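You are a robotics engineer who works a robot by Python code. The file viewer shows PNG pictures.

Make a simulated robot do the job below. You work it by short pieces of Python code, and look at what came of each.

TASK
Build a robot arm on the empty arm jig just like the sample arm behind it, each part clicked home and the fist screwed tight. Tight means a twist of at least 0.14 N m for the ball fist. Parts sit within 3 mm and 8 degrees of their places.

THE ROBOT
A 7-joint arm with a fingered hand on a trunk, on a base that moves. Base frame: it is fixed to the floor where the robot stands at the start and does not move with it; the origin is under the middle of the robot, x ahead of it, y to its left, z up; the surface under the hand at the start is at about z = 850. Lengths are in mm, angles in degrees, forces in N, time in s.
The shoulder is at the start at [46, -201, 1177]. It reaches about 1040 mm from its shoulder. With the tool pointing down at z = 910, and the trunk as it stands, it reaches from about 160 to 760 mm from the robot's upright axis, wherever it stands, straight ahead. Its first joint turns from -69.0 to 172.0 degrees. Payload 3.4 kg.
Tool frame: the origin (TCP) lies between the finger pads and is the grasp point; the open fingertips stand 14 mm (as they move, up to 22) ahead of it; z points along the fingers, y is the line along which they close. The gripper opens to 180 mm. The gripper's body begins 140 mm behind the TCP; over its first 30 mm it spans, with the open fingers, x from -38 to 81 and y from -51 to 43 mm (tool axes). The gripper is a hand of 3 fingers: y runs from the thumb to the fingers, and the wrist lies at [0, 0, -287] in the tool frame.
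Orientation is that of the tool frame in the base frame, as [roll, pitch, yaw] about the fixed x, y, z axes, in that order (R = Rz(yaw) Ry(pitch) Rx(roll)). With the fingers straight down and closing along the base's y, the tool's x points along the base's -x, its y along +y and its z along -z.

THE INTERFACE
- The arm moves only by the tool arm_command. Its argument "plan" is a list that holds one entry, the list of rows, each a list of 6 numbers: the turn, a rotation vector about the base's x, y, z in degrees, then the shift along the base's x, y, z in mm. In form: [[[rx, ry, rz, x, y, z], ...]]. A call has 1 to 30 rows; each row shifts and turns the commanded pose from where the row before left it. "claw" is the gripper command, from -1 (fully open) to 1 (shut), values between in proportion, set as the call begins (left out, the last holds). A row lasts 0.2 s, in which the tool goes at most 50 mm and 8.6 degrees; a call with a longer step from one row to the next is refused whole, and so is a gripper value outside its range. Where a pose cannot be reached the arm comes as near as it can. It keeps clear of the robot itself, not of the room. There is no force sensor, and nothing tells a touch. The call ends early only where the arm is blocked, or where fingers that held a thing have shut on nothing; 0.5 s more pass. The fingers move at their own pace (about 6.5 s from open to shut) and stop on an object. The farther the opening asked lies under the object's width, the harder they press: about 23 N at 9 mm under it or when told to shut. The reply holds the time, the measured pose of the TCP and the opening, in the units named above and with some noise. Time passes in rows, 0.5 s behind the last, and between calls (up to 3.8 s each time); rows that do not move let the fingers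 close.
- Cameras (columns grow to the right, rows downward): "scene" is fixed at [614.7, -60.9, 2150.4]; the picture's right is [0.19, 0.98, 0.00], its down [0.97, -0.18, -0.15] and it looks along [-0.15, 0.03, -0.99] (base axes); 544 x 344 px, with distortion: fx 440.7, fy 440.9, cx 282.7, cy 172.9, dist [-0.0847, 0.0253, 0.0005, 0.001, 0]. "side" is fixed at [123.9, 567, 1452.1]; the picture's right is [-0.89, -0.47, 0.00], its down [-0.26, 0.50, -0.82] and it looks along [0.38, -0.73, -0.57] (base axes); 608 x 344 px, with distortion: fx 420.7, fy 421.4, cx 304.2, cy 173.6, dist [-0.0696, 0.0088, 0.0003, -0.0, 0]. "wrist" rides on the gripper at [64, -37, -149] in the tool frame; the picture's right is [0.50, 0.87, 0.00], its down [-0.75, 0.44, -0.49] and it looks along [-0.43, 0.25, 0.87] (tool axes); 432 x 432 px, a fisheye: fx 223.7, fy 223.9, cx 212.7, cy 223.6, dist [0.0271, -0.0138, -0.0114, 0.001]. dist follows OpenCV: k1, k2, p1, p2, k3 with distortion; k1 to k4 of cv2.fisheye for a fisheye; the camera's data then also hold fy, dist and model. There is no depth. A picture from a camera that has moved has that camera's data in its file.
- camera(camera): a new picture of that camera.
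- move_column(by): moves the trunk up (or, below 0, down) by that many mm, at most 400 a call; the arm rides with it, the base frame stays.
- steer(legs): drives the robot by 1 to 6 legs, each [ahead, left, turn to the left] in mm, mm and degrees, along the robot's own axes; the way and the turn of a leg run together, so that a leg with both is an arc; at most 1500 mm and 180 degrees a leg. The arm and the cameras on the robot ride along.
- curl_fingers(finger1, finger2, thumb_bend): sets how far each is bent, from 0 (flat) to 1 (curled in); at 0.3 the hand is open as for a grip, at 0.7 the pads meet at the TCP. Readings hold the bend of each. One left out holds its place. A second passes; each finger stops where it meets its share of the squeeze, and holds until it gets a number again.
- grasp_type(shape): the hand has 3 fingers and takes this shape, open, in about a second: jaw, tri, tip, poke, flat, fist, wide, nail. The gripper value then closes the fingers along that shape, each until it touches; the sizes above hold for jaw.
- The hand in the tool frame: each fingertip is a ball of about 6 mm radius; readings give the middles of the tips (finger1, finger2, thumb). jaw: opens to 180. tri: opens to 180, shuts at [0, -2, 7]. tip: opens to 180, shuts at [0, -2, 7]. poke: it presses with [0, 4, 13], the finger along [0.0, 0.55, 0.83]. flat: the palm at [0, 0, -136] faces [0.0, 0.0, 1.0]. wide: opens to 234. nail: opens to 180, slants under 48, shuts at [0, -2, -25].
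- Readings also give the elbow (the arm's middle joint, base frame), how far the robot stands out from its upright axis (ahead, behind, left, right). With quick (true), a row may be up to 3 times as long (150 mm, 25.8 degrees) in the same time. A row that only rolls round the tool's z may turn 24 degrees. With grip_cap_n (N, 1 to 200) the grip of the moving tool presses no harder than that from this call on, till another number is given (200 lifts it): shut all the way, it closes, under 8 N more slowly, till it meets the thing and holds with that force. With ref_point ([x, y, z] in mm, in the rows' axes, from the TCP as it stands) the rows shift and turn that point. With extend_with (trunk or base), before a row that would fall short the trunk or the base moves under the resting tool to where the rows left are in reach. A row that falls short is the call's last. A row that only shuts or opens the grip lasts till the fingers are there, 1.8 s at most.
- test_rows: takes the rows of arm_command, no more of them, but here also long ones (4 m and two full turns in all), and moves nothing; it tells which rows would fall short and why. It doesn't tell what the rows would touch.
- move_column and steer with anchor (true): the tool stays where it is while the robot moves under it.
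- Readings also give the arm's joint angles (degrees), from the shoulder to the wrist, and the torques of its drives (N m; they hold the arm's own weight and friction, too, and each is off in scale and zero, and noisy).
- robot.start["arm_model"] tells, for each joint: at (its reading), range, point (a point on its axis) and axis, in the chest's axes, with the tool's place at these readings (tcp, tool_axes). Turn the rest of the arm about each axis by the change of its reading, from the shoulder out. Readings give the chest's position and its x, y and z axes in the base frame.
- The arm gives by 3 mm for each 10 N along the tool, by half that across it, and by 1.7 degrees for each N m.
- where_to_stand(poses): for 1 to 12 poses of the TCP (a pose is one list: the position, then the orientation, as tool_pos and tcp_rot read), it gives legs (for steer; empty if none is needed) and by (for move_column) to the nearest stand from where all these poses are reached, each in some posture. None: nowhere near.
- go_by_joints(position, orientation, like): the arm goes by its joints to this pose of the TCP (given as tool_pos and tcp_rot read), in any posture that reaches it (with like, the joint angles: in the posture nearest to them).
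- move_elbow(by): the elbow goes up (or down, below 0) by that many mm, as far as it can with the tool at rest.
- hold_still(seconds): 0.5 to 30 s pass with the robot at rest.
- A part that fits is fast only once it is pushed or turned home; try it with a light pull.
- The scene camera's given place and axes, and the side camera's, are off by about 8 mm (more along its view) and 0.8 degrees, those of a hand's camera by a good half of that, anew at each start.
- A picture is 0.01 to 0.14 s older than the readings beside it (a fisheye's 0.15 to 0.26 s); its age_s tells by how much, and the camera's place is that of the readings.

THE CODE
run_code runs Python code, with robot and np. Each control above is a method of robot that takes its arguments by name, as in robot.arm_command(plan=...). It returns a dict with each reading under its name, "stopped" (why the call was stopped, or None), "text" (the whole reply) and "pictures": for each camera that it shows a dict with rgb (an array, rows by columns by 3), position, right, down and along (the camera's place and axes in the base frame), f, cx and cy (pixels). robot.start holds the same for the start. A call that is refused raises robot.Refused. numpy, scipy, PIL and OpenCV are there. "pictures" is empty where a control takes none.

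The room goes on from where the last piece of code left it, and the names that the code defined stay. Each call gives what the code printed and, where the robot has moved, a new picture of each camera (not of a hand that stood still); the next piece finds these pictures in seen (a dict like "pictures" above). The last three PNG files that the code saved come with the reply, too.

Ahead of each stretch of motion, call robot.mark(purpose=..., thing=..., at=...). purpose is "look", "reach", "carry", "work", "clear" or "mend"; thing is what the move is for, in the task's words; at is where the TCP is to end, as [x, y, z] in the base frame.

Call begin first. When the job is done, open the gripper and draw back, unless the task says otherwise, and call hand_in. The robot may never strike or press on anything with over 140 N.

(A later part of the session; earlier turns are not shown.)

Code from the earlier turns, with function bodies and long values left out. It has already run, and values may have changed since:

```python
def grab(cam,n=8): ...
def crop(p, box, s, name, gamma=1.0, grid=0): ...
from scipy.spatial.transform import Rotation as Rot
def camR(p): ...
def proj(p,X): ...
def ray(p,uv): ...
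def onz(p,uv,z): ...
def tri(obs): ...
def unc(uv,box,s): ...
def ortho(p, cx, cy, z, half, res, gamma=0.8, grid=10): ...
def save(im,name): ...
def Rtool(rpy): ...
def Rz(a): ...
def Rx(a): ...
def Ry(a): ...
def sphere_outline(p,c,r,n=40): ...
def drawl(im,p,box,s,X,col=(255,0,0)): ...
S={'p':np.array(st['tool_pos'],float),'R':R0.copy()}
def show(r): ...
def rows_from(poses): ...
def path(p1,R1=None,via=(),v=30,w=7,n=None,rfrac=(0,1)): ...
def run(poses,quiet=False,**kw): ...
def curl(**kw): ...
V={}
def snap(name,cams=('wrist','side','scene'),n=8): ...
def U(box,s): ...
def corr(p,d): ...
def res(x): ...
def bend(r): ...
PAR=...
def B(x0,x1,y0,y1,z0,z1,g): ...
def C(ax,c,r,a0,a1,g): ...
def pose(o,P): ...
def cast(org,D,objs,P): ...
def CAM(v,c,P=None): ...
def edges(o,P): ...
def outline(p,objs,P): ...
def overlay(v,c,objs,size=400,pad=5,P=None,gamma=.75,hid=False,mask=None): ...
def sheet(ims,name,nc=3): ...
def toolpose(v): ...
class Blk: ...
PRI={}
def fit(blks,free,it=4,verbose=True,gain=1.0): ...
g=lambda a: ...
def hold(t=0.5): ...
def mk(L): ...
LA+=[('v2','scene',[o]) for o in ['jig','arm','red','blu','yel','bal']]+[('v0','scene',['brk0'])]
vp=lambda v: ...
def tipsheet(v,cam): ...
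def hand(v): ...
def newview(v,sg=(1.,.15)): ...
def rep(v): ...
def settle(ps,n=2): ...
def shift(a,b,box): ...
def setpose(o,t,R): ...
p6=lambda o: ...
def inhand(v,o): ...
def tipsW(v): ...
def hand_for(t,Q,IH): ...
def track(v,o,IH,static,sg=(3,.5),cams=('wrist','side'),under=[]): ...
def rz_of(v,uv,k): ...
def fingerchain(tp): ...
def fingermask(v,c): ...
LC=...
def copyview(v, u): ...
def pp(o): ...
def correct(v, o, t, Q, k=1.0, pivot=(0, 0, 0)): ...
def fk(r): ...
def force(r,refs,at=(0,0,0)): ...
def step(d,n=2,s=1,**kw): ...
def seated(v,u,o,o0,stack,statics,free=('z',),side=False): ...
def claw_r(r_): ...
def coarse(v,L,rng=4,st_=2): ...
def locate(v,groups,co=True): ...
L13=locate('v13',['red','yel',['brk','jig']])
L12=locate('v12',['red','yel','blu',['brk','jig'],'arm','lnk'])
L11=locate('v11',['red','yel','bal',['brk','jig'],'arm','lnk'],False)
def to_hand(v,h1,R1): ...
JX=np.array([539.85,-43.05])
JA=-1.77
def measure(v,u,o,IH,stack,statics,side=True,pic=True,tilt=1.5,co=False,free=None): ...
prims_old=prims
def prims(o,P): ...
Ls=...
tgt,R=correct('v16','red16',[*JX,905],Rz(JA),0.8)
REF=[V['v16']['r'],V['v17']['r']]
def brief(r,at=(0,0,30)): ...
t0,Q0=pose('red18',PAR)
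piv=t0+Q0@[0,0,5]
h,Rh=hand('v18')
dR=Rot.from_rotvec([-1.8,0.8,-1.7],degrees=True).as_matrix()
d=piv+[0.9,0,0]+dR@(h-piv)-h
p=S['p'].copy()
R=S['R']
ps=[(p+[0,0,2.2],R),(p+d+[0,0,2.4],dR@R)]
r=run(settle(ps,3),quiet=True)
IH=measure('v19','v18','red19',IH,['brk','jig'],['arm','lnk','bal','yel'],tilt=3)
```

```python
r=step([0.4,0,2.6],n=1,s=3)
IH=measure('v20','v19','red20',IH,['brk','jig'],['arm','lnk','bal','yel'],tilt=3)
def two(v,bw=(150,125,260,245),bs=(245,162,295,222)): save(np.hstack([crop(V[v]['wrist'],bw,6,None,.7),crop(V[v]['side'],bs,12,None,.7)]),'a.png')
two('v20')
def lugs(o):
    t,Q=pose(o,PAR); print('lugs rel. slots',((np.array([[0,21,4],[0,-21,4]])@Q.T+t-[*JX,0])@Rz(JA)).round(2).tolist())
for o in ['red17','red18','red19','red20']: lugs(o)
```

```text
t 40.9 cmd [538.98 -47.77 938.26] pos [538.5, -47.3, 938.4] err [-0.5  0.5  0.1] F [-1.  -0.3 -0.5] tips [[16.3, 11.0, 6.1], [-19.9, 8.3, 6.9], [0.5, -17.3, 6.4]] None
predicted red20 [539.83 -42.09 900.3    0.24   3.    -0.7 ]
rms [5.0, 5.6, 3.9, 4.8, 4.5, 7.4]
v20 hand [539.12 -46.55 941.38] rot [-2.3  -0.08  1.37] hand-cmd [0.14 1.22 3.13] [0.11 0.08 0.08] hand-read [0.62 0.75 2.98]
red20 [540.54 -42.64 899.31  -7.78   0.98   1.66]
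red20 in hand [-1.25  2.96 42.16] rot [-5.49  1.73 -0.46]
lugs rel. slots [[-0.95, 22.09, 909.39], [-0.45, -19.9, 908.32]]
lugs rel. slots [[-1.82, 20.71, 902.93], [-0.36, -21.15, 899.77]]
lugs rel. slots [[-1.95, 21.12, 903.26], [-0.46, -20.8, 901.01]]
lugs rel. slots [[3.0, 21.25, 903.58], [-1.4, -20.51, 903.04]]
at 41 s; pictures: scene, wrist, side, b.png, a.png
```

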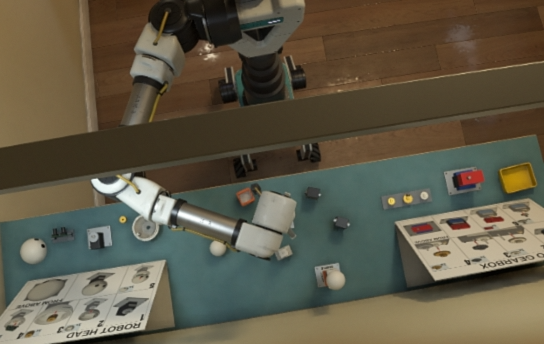

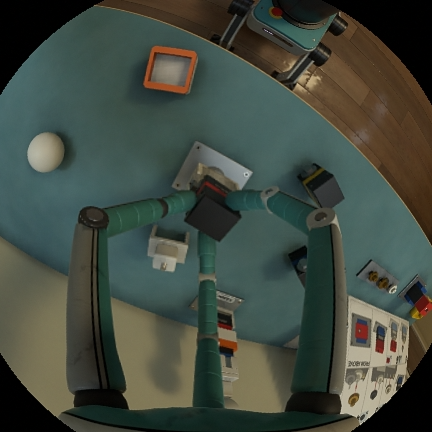

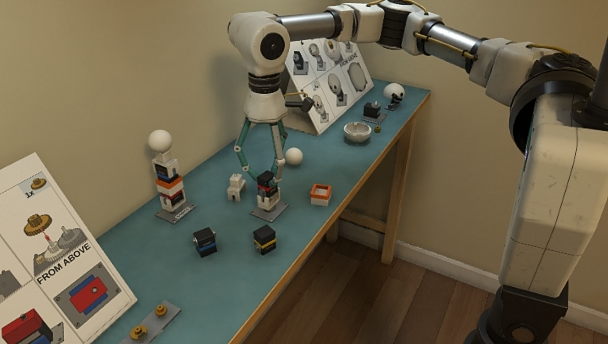

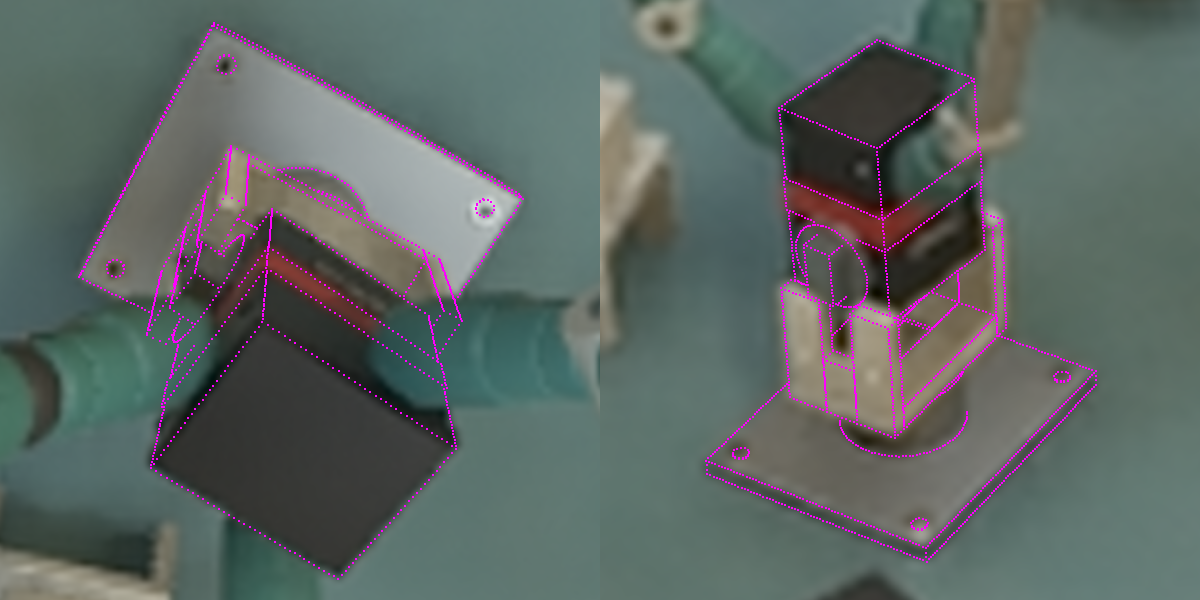

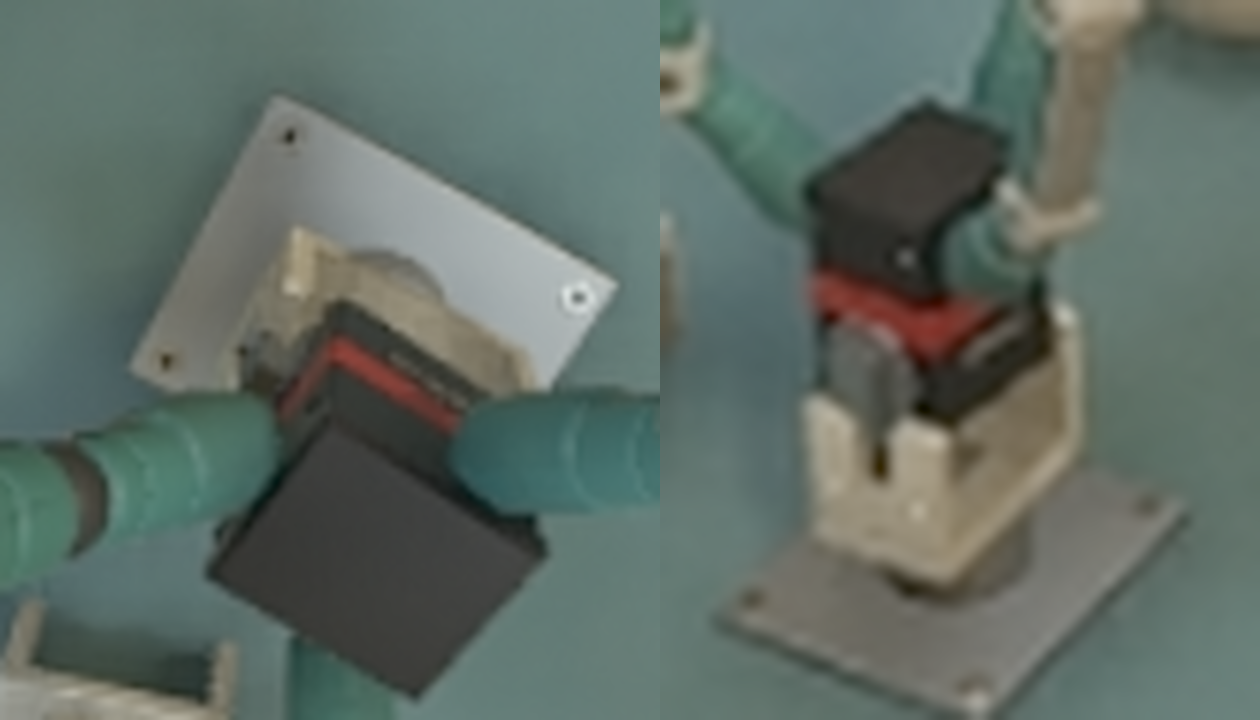

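```python
def nudge(v,o,rv,d,piv=(0,0,5),n=2,s=3):
    t0,Q0=pose(o,PAR); pv=t0+Q0@np.array(piv,float); h,Rh=hand(v); p=S['p'].copy(); R=S['R'].copy(); ps=[]
    for k in (np.arange(n)+1)/n:
        dR=Rot.from_rotvec(k*np.array(rv,float),degrees=True).as_matrix(); ps.append((p+pv+k*np.array(d,float)+dR@(h-pv)-h,dR@R))
    r=run(settle(ps,s),quiet=True); brief(r); return r
r=nudge('v20','red20',[0,-.6,4.5],[-.5,-.2,-.3])
IH=measure('v21','v20','red21',IH,['brk','jig'],['arm','lnk','bal','yel'],tilt=3); lugs('red21'); two('v21')
```

```text
t 42.0 cmd [538.4  -48.1  937.94] pos [538.4, -47.5, 938.0] err [0.  0.6 0.1] F [ 1.8 -1.2  1.5] tips [[16.3, 11.0, 6.1], [-18.8, 8.9, 7.6], [0.5, -17.3, 6.4]] None
predicted red21 [540.81 -43.01 898.87  -3.57   0.9    1.04]
rms [5.3, 5.8, 3.7, 5.3, 4.9, 6.7]
v21 hand [539.11 -47.02 940.91] rot [ 1.91 -0.7   1.4 ] hand-cmd [0.71 1.07 2.98] [ 0.12 -0.03 -0.22] hand-read [0.71 0.48 2.91]
red21 [541.28 -43.45 898.85  -3.25  -0.31   0.42]
red21 in hand [-1.74  2.48 42.16] rot [-5.14  1.17 -1.68]
lugs rel. slots [[2.01, 20.66, 902.72], [0.93, -21.33, 902.97]]
at 42 s; pictures: scene, wrist, side, b.png, a.png
```

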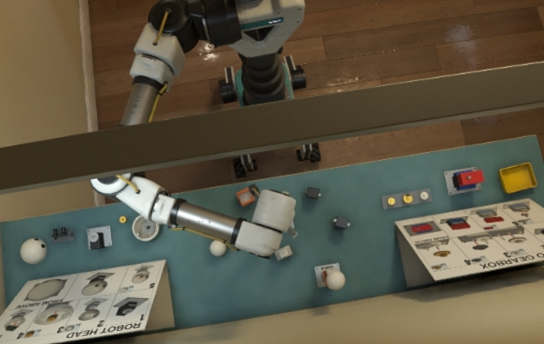

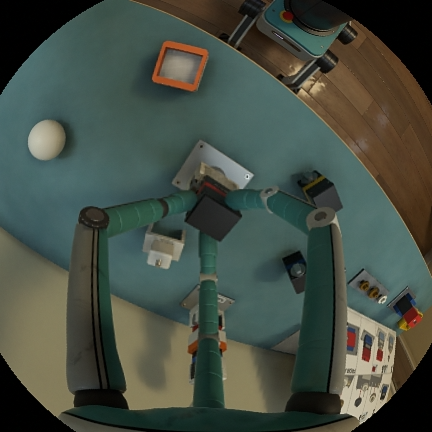

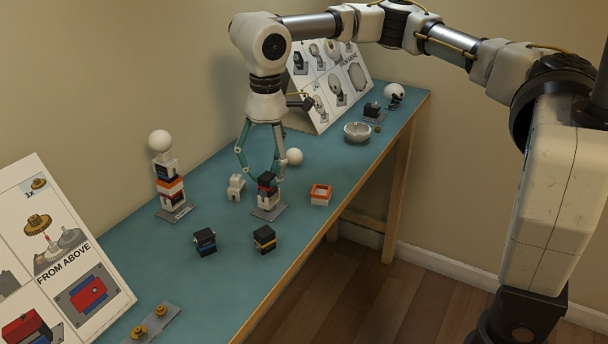

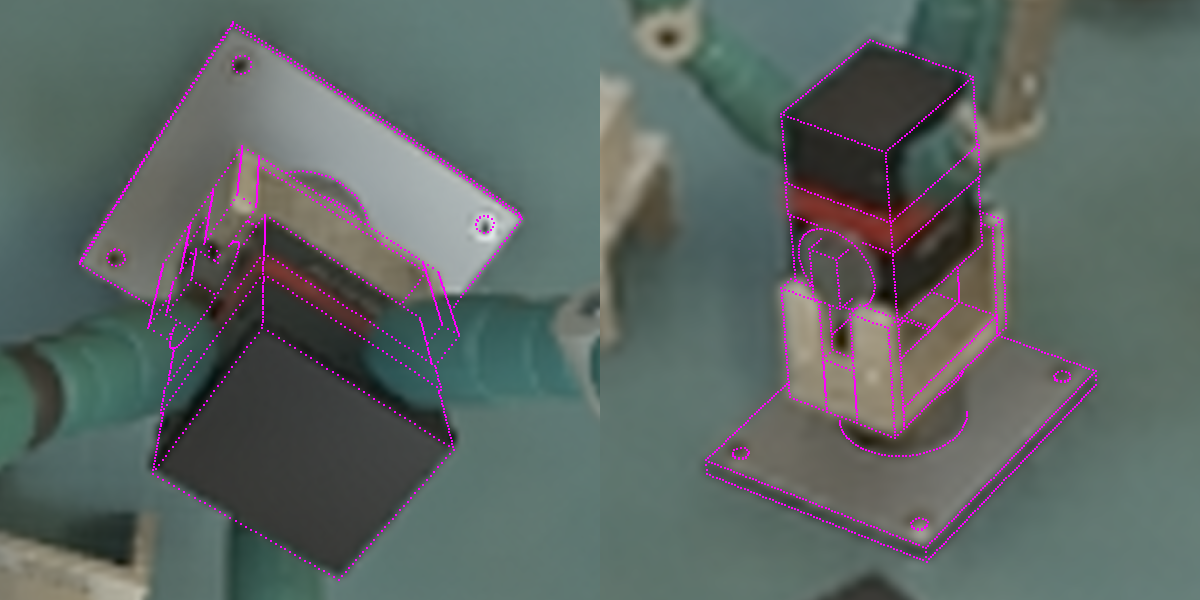

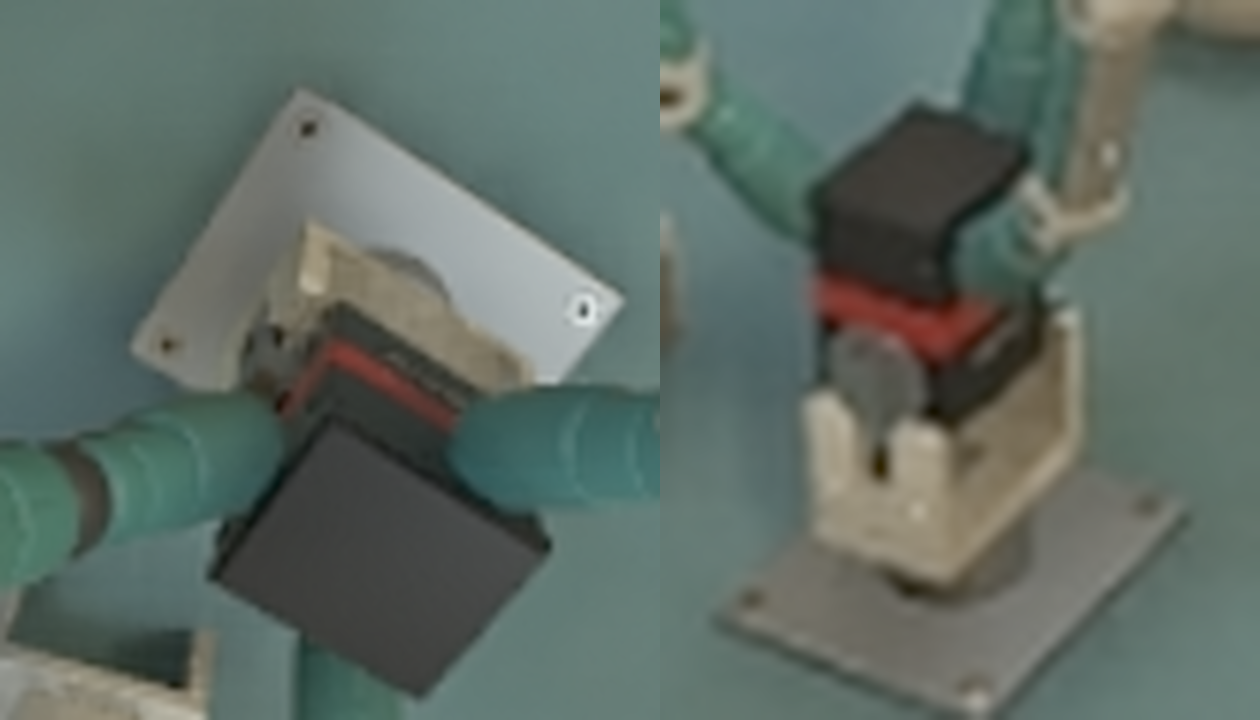

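```python
r=nudge('v21','red21',[0,0,1.4],[-1.3,0.1,-.2],n=1)
IH=measure('v22','v21','red22',IH,['brk','jig'],['arm','lnk','bal','yel'],tilt=3); lugs('red22'); two('v22')
```

```text
t 42.9 cmd [537.19 -48.05 937.74] pos [538.7, -46.7, 937.5] err [ 1.5  1.3 -0.2] F [ 1.6 -1.6  2.1] tips [[17.1, 10.2, 5.7], [-17.7, 10.3, 7.6], [0.5, -17.3, 6.4]] None
predicted red22 [540.1  -43.47 897.75  -1.87  -0.36   0.39]
rms [5.3, 5.6, 4.0, 5.0, 5.0, 6.6]
v22 hand [537.87 -47.14 939.86] rot [ 3.3  -0.76  1.44] hand-cmd [0.68 0.91 2.13] [ 0.15 -0.13 -0.24] hand-read [-0.83 -0.44  2.36]
red22 [539.48 -43.8  898.02   0.48  -0.4    0.04]
red22 in hand [-1.18  2.22 41.93] rot [-2.79  0.91 -1.79]
lugs rel. slots [[-1.17, 20.25, 901.88], [0.48, -21.72, 902.17]]
at 43 s; pictures: scene, wrist, side, b.png, a.png
```

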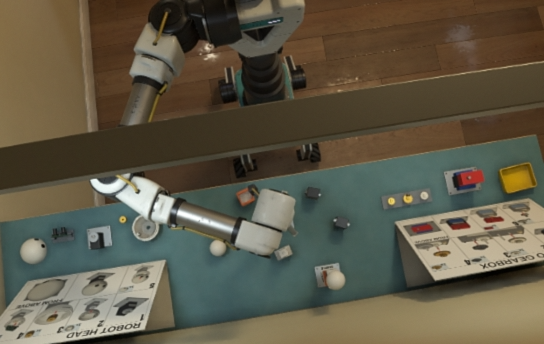

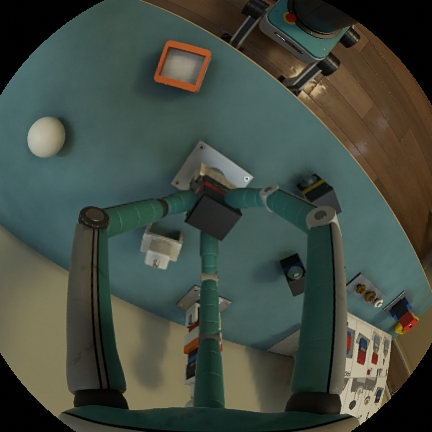

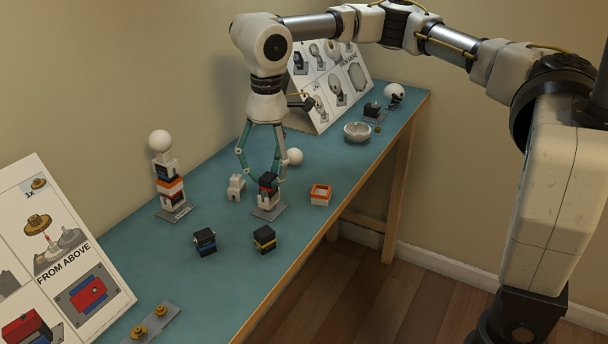

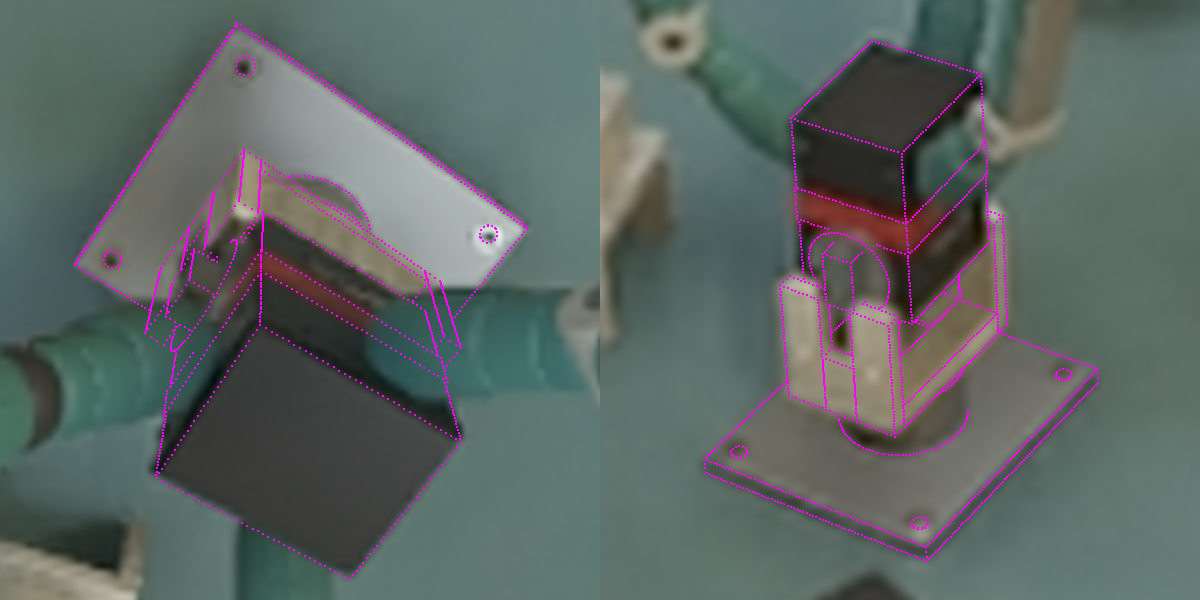

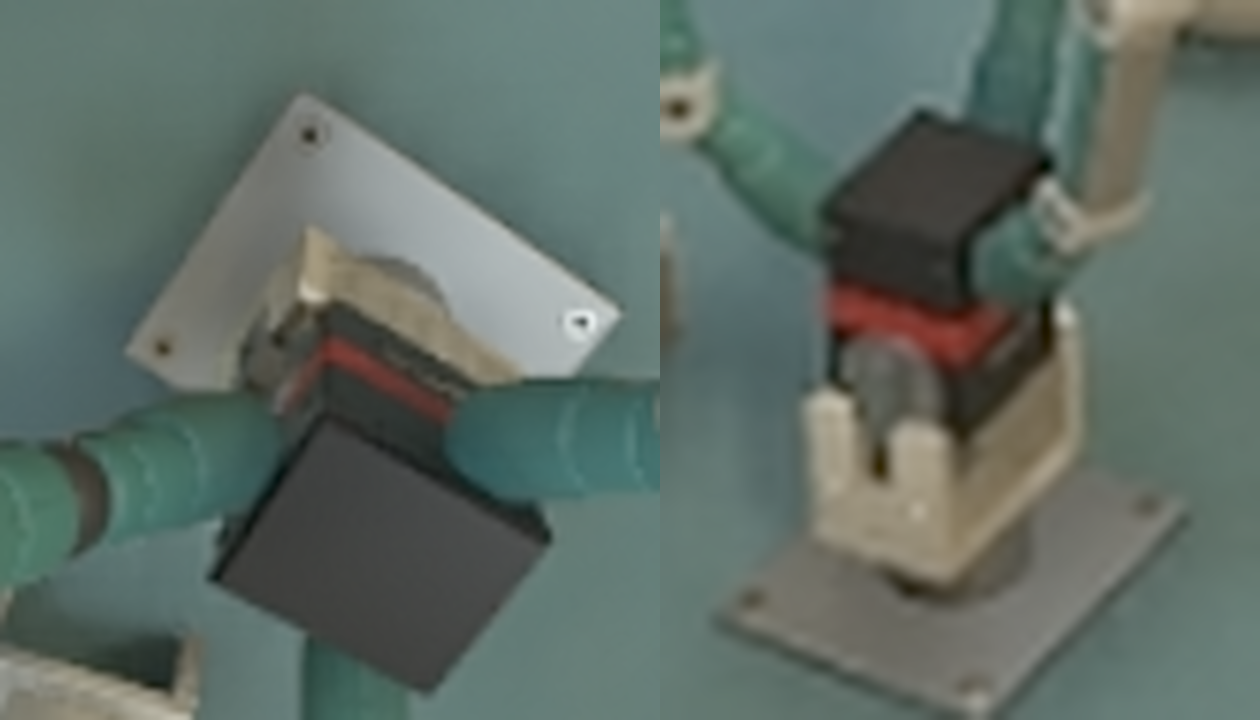

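```python
robot.mark(purpose='work',thing='red servo',at=[538,-47,922])
r=nudge('v22','red22',[0,0,-1.2],[0.3,0.3,-4],n=3,s=2)
IH=measure('v23','v22','red23',IH,['brk','jig'],['arm','lnk','bal','yel'],tilt=3); lugs('red23'); two('v23')
```

```text
t 44.0 cmd [537.42 -47.72 933.74] pos [538.8, -46.7, 937.0] err [1.4 1.  3.3] F [ 1.2 -3.7  7.3] tips [[17.1, 10.2, 5.7], [-17.7, 10.3, 7.6], [-0.4, -18.3, 5.5]] None
predicted red23 [539.3  -43.76 897.01  -0.55  -0.25   0.19]
rms [5.2, 5.7, 3.7, 4.9, 5.0, 6.9]
v23 hand [537.71 -47.16 938.84] rot [ 2.26 -0.66  1.58] hand-cmd [0.29 0.56 5.1 ] [ 0.29 -0.   -0.07] hand-read [-1.09 -0.46  1.84]
red23 [539.6  -43.15 896.66  -0.16   1.08  -0.09]
red23 in hand [-1.51  2.79 42.29] rot [-2.41  0.59 -0.47]
lugs rel. slots [[-0.84, 20.8, 901.06], [0.34, -21.17, 900.26]]
at 44 s; pictures: scene, wrist, side, b.png, a.png
```

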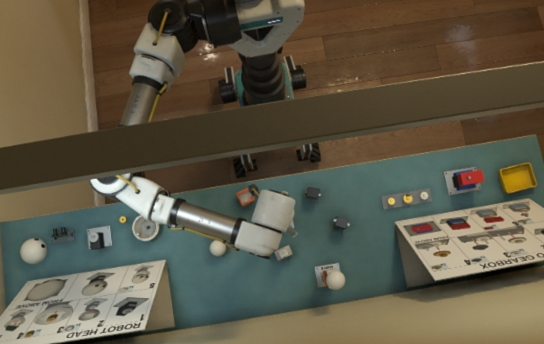

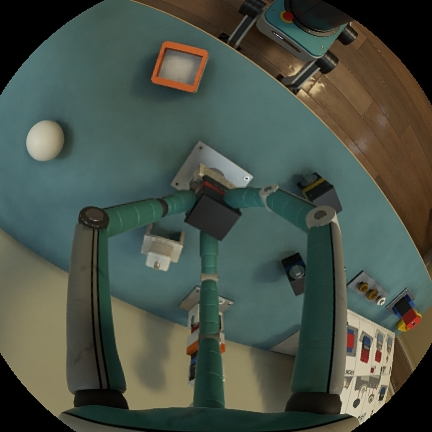

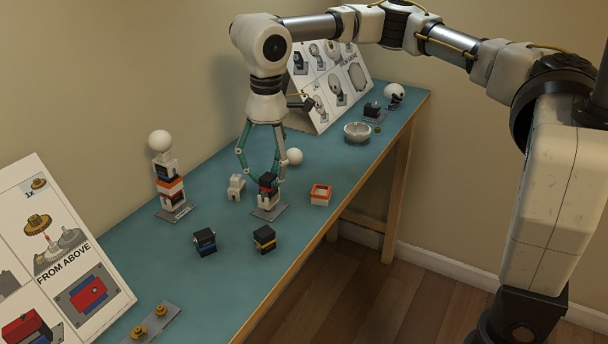

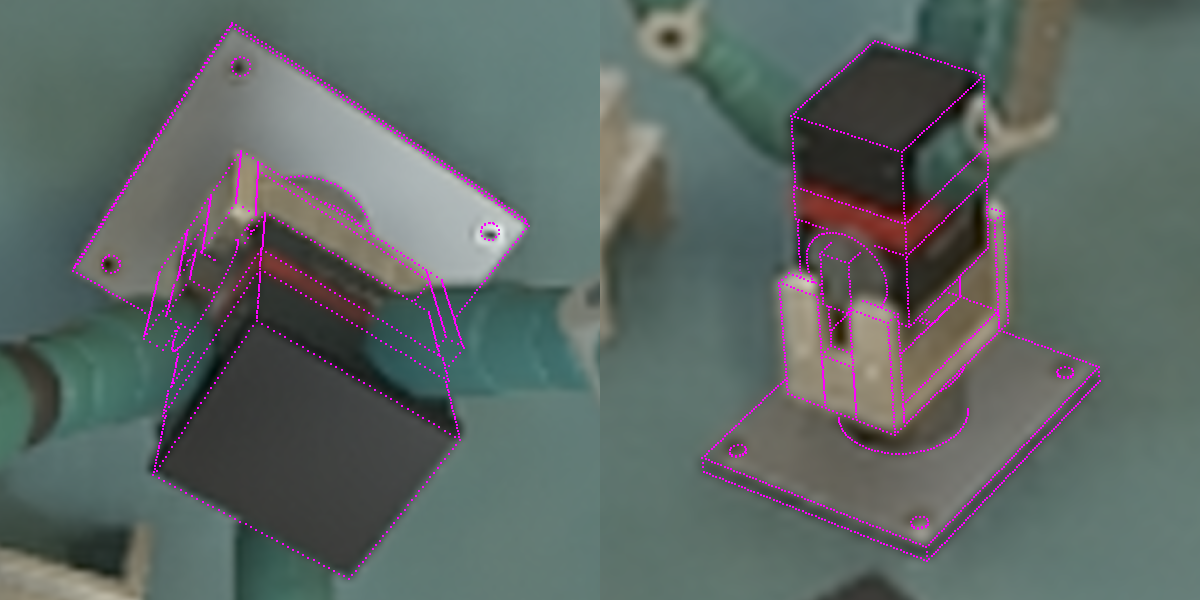

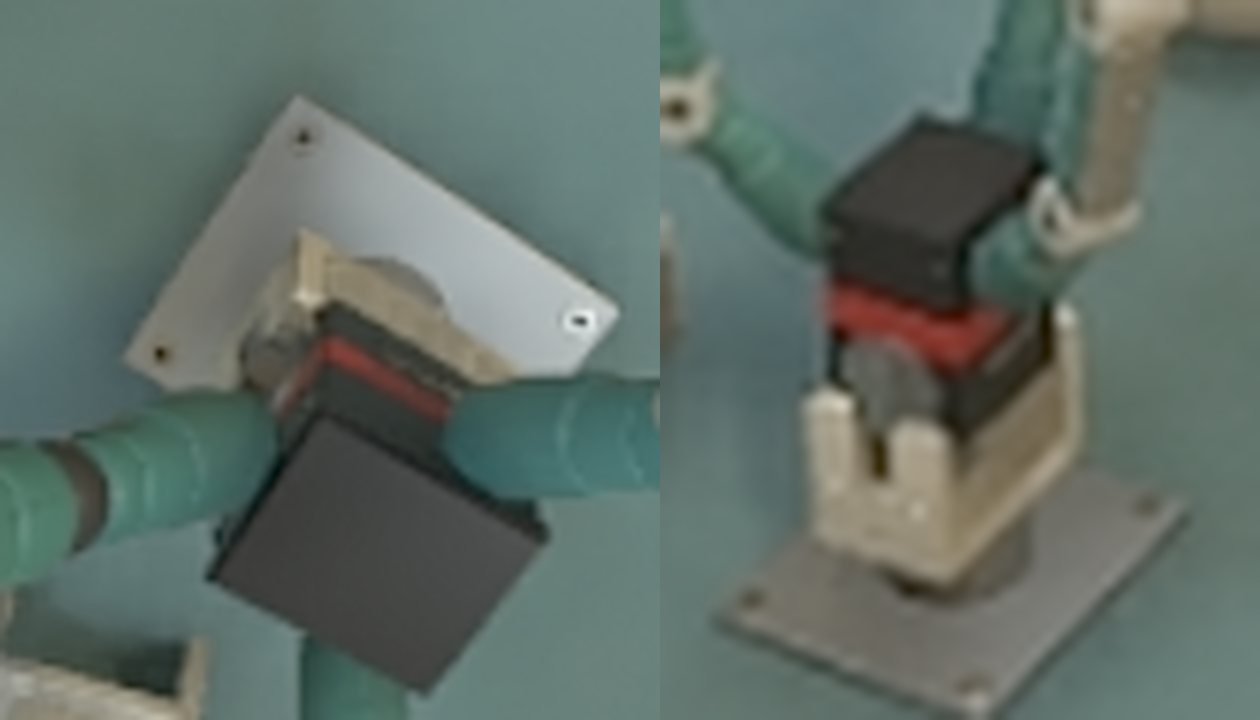

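```python
p=S['p'].copy(); R=S['R'].copy(); t0,Q0=pose('red23',PAR); h,_=hand('v23'); ps=[]
for a,dz in [(-1,1.0),(-2,1.7),(-3,1.8),(-4,1.8)]:
    ps.append((p+t0+Rz(a)@(h-t0)-h+[0.05*-a,0,dz],Rz(a)@R))
r=run(settle(ps,2),quiet=True); brief(r)
IH=measure('v24','v23','red24',IH,['brk','jig'],['arm','lnk','bal','yel'],tilt=3); lugs('red24'); two('v24')
```

```text
t 45.4 cmd [537.34 -47.57 935.54] pos [537.9, -46.4, 936.9] err [0.6 1.2 1.4] F [ 1.4 -1.4  2.3] tips [[18.2, 8.5, 6.2], [-16.9, 11.2, 6.2], [-0.8, -17.3, 5.8]] None
predicted red24 [539.59 -42.8  896.94  -3.89   0.99  -0.26]
rms [5.0, 5.8, 3.8, 5.0, 4.3, 6.7]
v24 hand [537.46 -46.53 939.15] rot [-1.48 -0.78  1.42] hand-cmd [0.12 1.05 3.62] [ 0.18 -0.03  0.19] hand-read [-0.44 -0.13  2.25]
red24 [539.27 -43.1  897.55  -0.99   0.37  -1.1 ]
red24 in hand [-1.18  2.42 41.7 ] rot [ 0.5  -0.35 -1.04]
lugs rel. slots [[-0.95, 20.9, 901.69], [-0.37, -21.1, 901.41]]
at 45 s; pictures: scene, wrist, side, b.png, a.png
```

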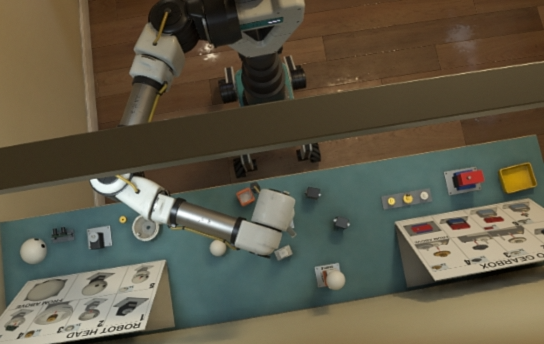

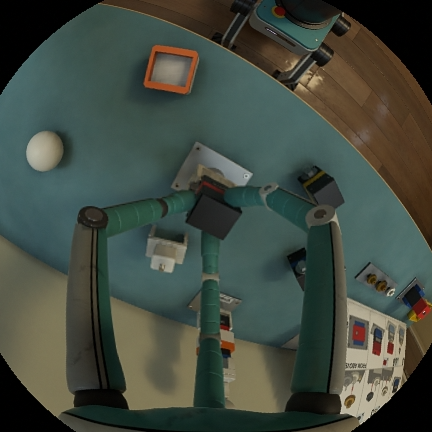

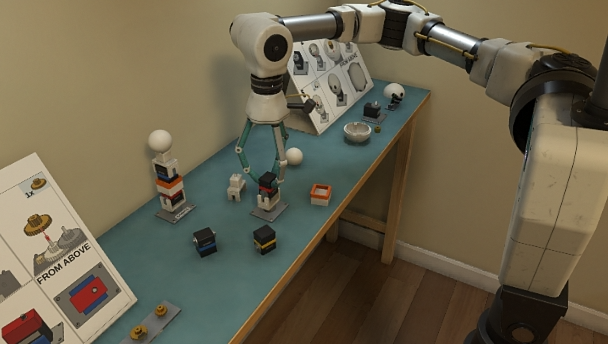

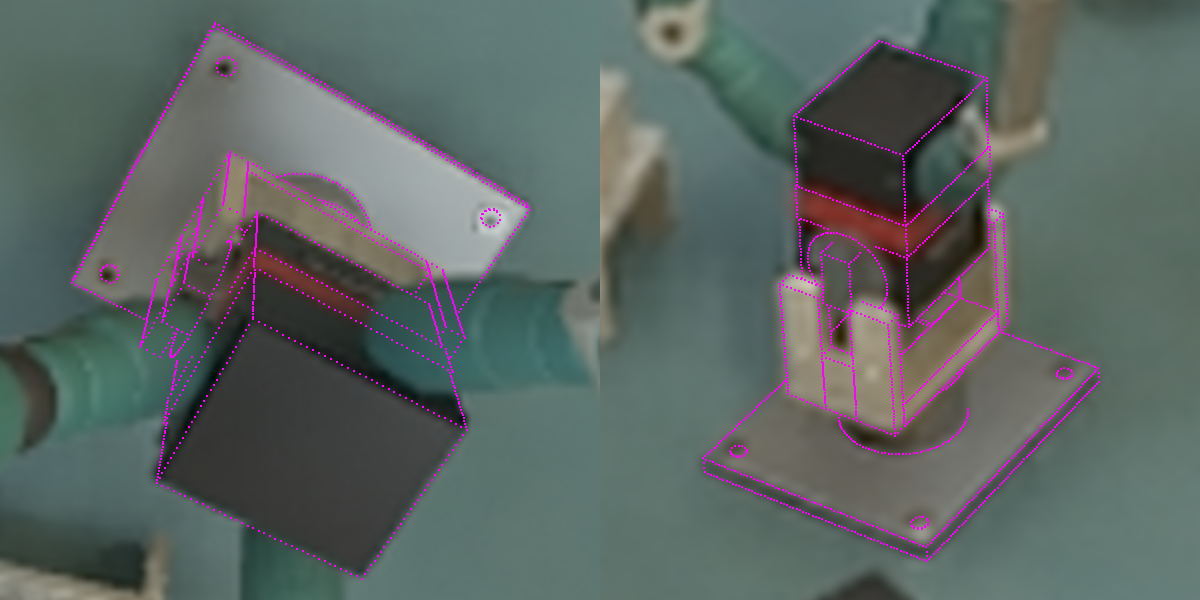

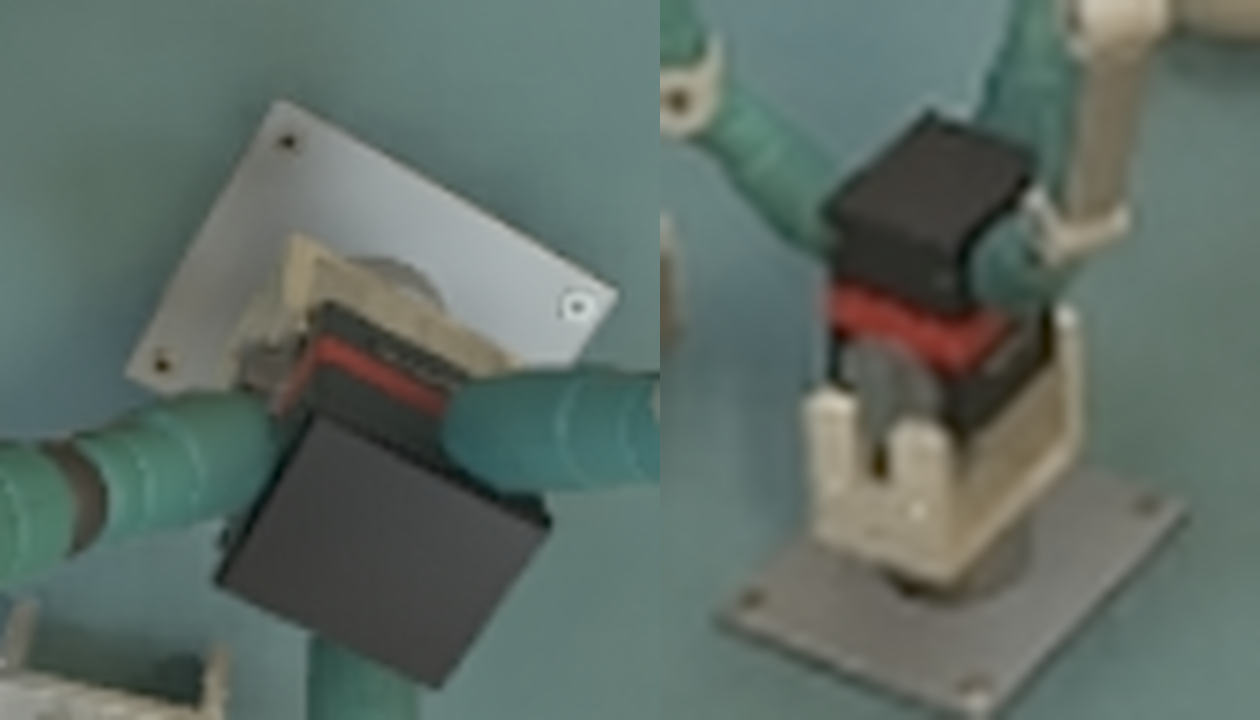

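```python
keep=dict(PAR)
Lb=[('v11','wrist',['brk','jig']),('v12','wrist',['brk','jig']),('v13','wrist',['brk','jig']),('v11','side',['brk','jig']),('v16','side',['red16','brk','jig']),('v16','wrist',['red16','brk','jig'])]
fit(mk([a+(4,) for a in Lb]),p6('brk')+['brk_H','brk_s','brk_w','brk_L','brk_t','brk_sb'],it=10,gain=1.2)
t,Q=pose('brk',PAR); print('slot tops',((np.array([[0,21,30.5],[0,-21,30.5]])@Q.T+t-[*JX,0])@Rz(JA)).round(2).tolist())
PAR.update(keep)
for v in ['v18','v22','v23','v24']:
    o='red'+v[1:]
    for n in p6(o): PRI.pop(n,None)
    fit(mk([a+(5,) for a in V[v]['L']]),vp(v)+p6(o),it=6,gain=1.2,verbose=False); pp(o); lugs(o)
sheet([crop(V[v]['side'],(253,178,283,208),13,None,.7) for v in ['v16','v17','v18','v20','v21','v22','v23','v24']]+[crop(V['v0']['side'],(155,186,185,216),13,None,.7)],'a.png')
sheet([crop(V[v]['wrist'],(180,160,220,200),10,None,.7) for v in ['v16','v17','v18','v19','v20','v21','v22','v23','v24']],'b.png')
for v in ['v16','v17','v18','v19','v20','v21','v22','v23','v24']: print(v,V[v]['r']['joint torques'])
```

```text
step 0.04 rms [4.6, 4.6, 6.3, 5.5, 6.5, 4.8]
brk_x=540.36(0.06)  brk_y=-43.13(0.05)  brk_z=871.62(0.20)  brk_a=-1.88(0.10)  brk_rx=-0.47(0.15)  brk_ry=-1.54(0.18)  brk_H=31.31(0.22)  brk_s=8.40(0.14)  brk_w=3.59(0.06)  brk_L=44.97(0.08)  brk_t=5.77(0.21)  brk_sb=15.08(0.31)
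slot tops [[-0.27, 21.16, 901.96], [-0.36, -20.84, 902.26]]
red18 [538.91 -42.68 897.36   0.26   4.62  -1.46]
lugs rel. slots [[-1.81, 20.93, 903.03], [-0.28, -20.9, 899.65]]
red22 [539.53 -43.8  897.85   0.37  -0.55  -0.  ]
lugs rel. slots [[-1.08, 20.26, 901.65], [0.49, -21.71, 902.05]]
red23 [539.6  -43.15 896.69  -0.14   0.98   0.03]
lugs rel. slots [[-0.84, 20.82, 901.05], [0.35, -21.16, 900.33]]
red24 [539.26 -43.15 897.37  -0.96   0.25  -0.96]
lugs rel. slots [[-0.95, 20.86, 901.47], [-0.35, -21.14, 901.27]]
v16 [22.22, -0.51, 11.32, -1.85, 0.76, -0.28, 0.15]
v17 [21.97, -0.67, 10.77, -2.71, 0.51, -0.22, 0.07]
v18 [18.83, -2.18, 9.72, -2.69, 0.34, -0.82, 0.0]
v19 [21.22, -2.09, 10.04, -2.26, 0.32, -0.62, 0.04]
v20 [22.91, -1.16, 11.58, -2.05, 0.4, -0.49, 0.07]
v21 [21.05, -1.16, 10.53, -1.02, 1.22, -0.31, -0.07]
v22 [20.69, -2.24, 10.49, -1.58, 1.17, -0.42, -0.04]
v23 [18.56, -2.85, 8.51, -1.87, 1.04, -1.02, -0.14]
v24 [20.13, -1.85, 11.01, -0.89, 1.05, -0.4, 0.01]
at 45 s; pictures: a.png, b.png
```

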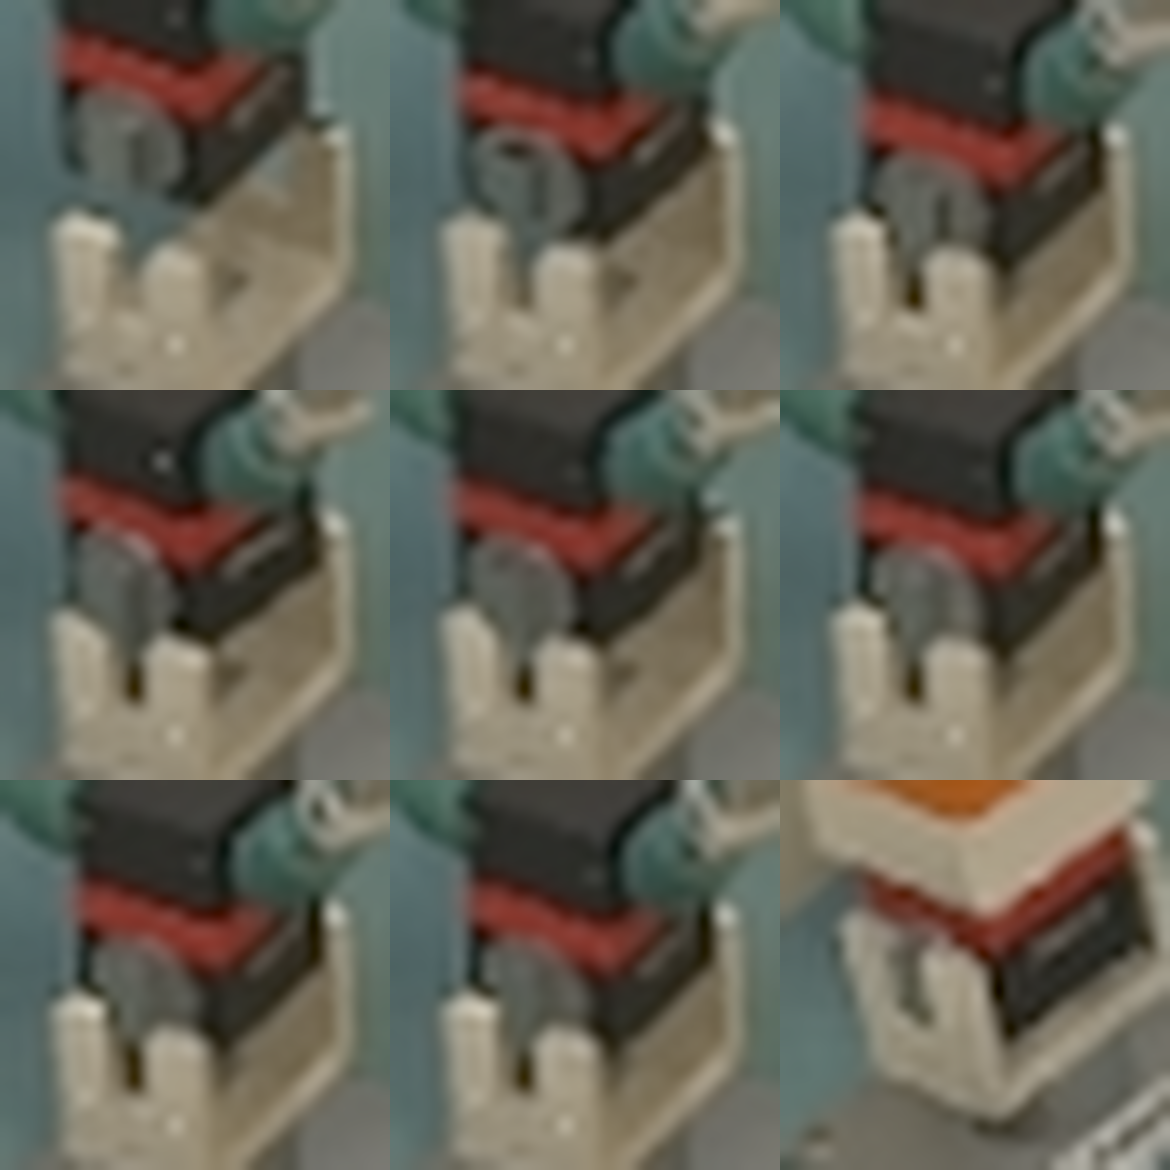

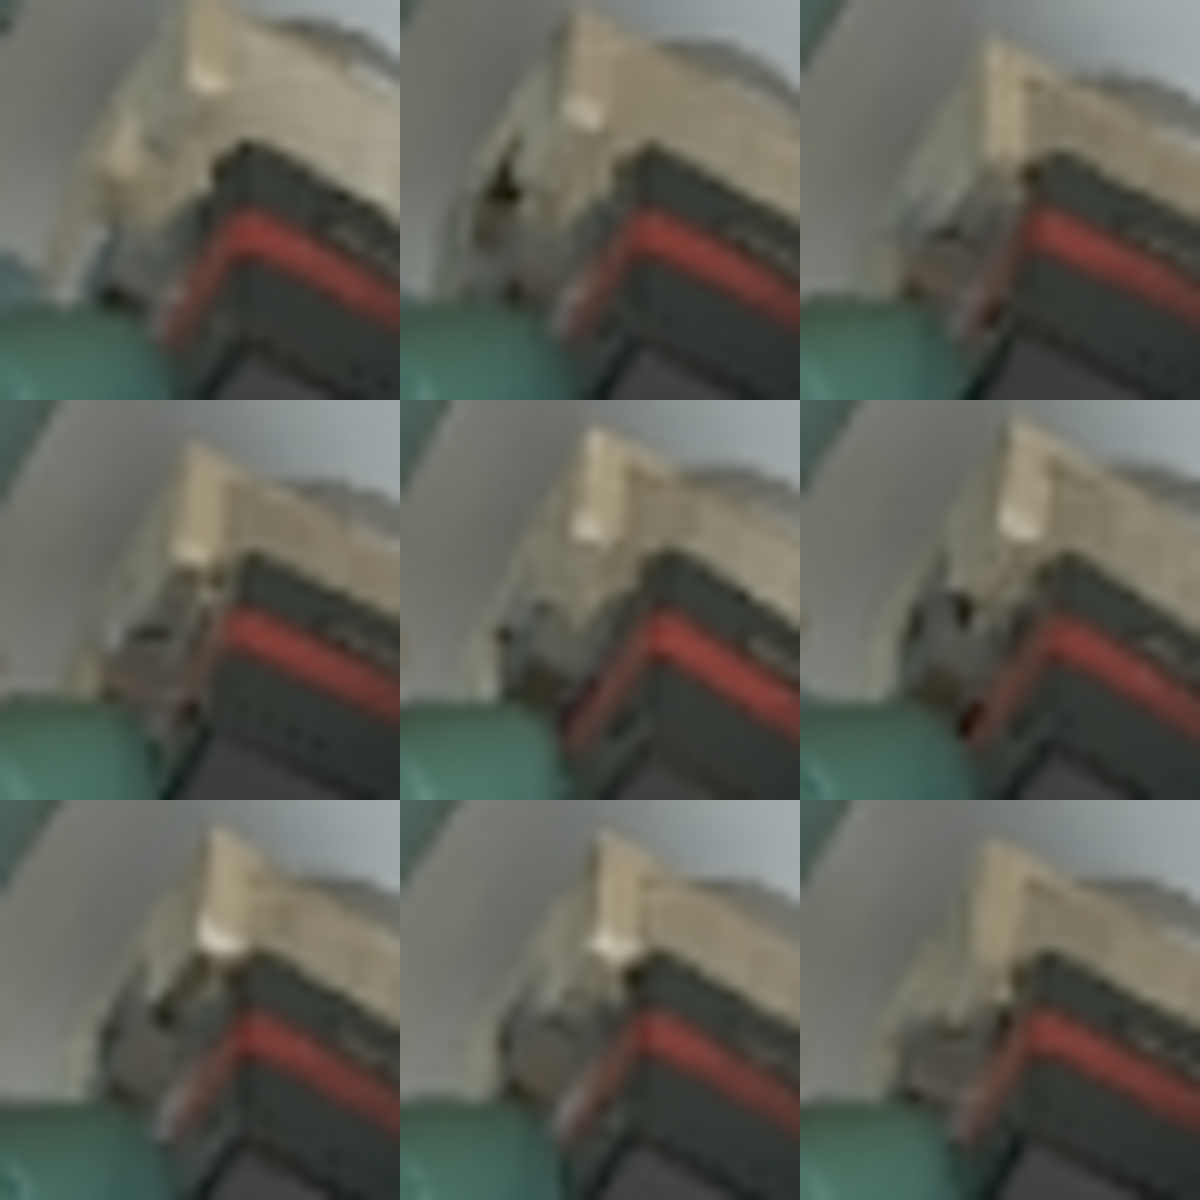

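```python
p=S['p'].copy(); R=S['R'].copy()
r=run(settle([(p+[0.7,-0.2,0.3],R),(p+[1.3,-0.3,0],R),(p+[1.3,-0.3,-1.2],R),(p+[1.3,-0.3,-2.4],R)],2),quiet=True); brief(r); print(r['joint torques'])
IH=measure('v25','v24','red25',IH,['brk','jig'],['arm','lnk','bal','yel'],tilt=3); lugs('red25'); two('v25')
```

```text
t 46.7 cmd [538.64 -47.87 933.14] pos [538.0, -47.8, 934.4] err [-0.6  0.1  1.3] F [-0.4 -0.2 -0.3] tips [[17.5, 9.6, 5.9], [-17.3, 10.0, 7.5], [-0.8, -17.3, 5.8]] None
[22.65, -0.96, 11.23, -1.97, 0.55, -0.36, -0.08]
predicted red25 [540.54 -43.3  894.74  -1.28   0.49  -0.92]
rms [4.7, 5.8, 3.9, 4.9, 4.5, 6.7]
v25 hand [538.82 -46.73 936.32] rot [-1.77 -0.62  1.51] hand-cmd [0.17 1.15 3.18] [ 0.28  0.13 -0.1 ] hand-read [0.82 1.07 1.92]
red25 [540.   -43.2  894.2   -1.28   0.03   0.11]
red25 in hand [-0.66  2.44 42.2 ] rot [ 0.5   0.67 -1.51]
lugs rel. slots [[-0.02, 20.86, 898.21], [0.34, -21.14, 898.19]]
at 47 s; pictures: scene, wrist, side, b.png, a.png
```

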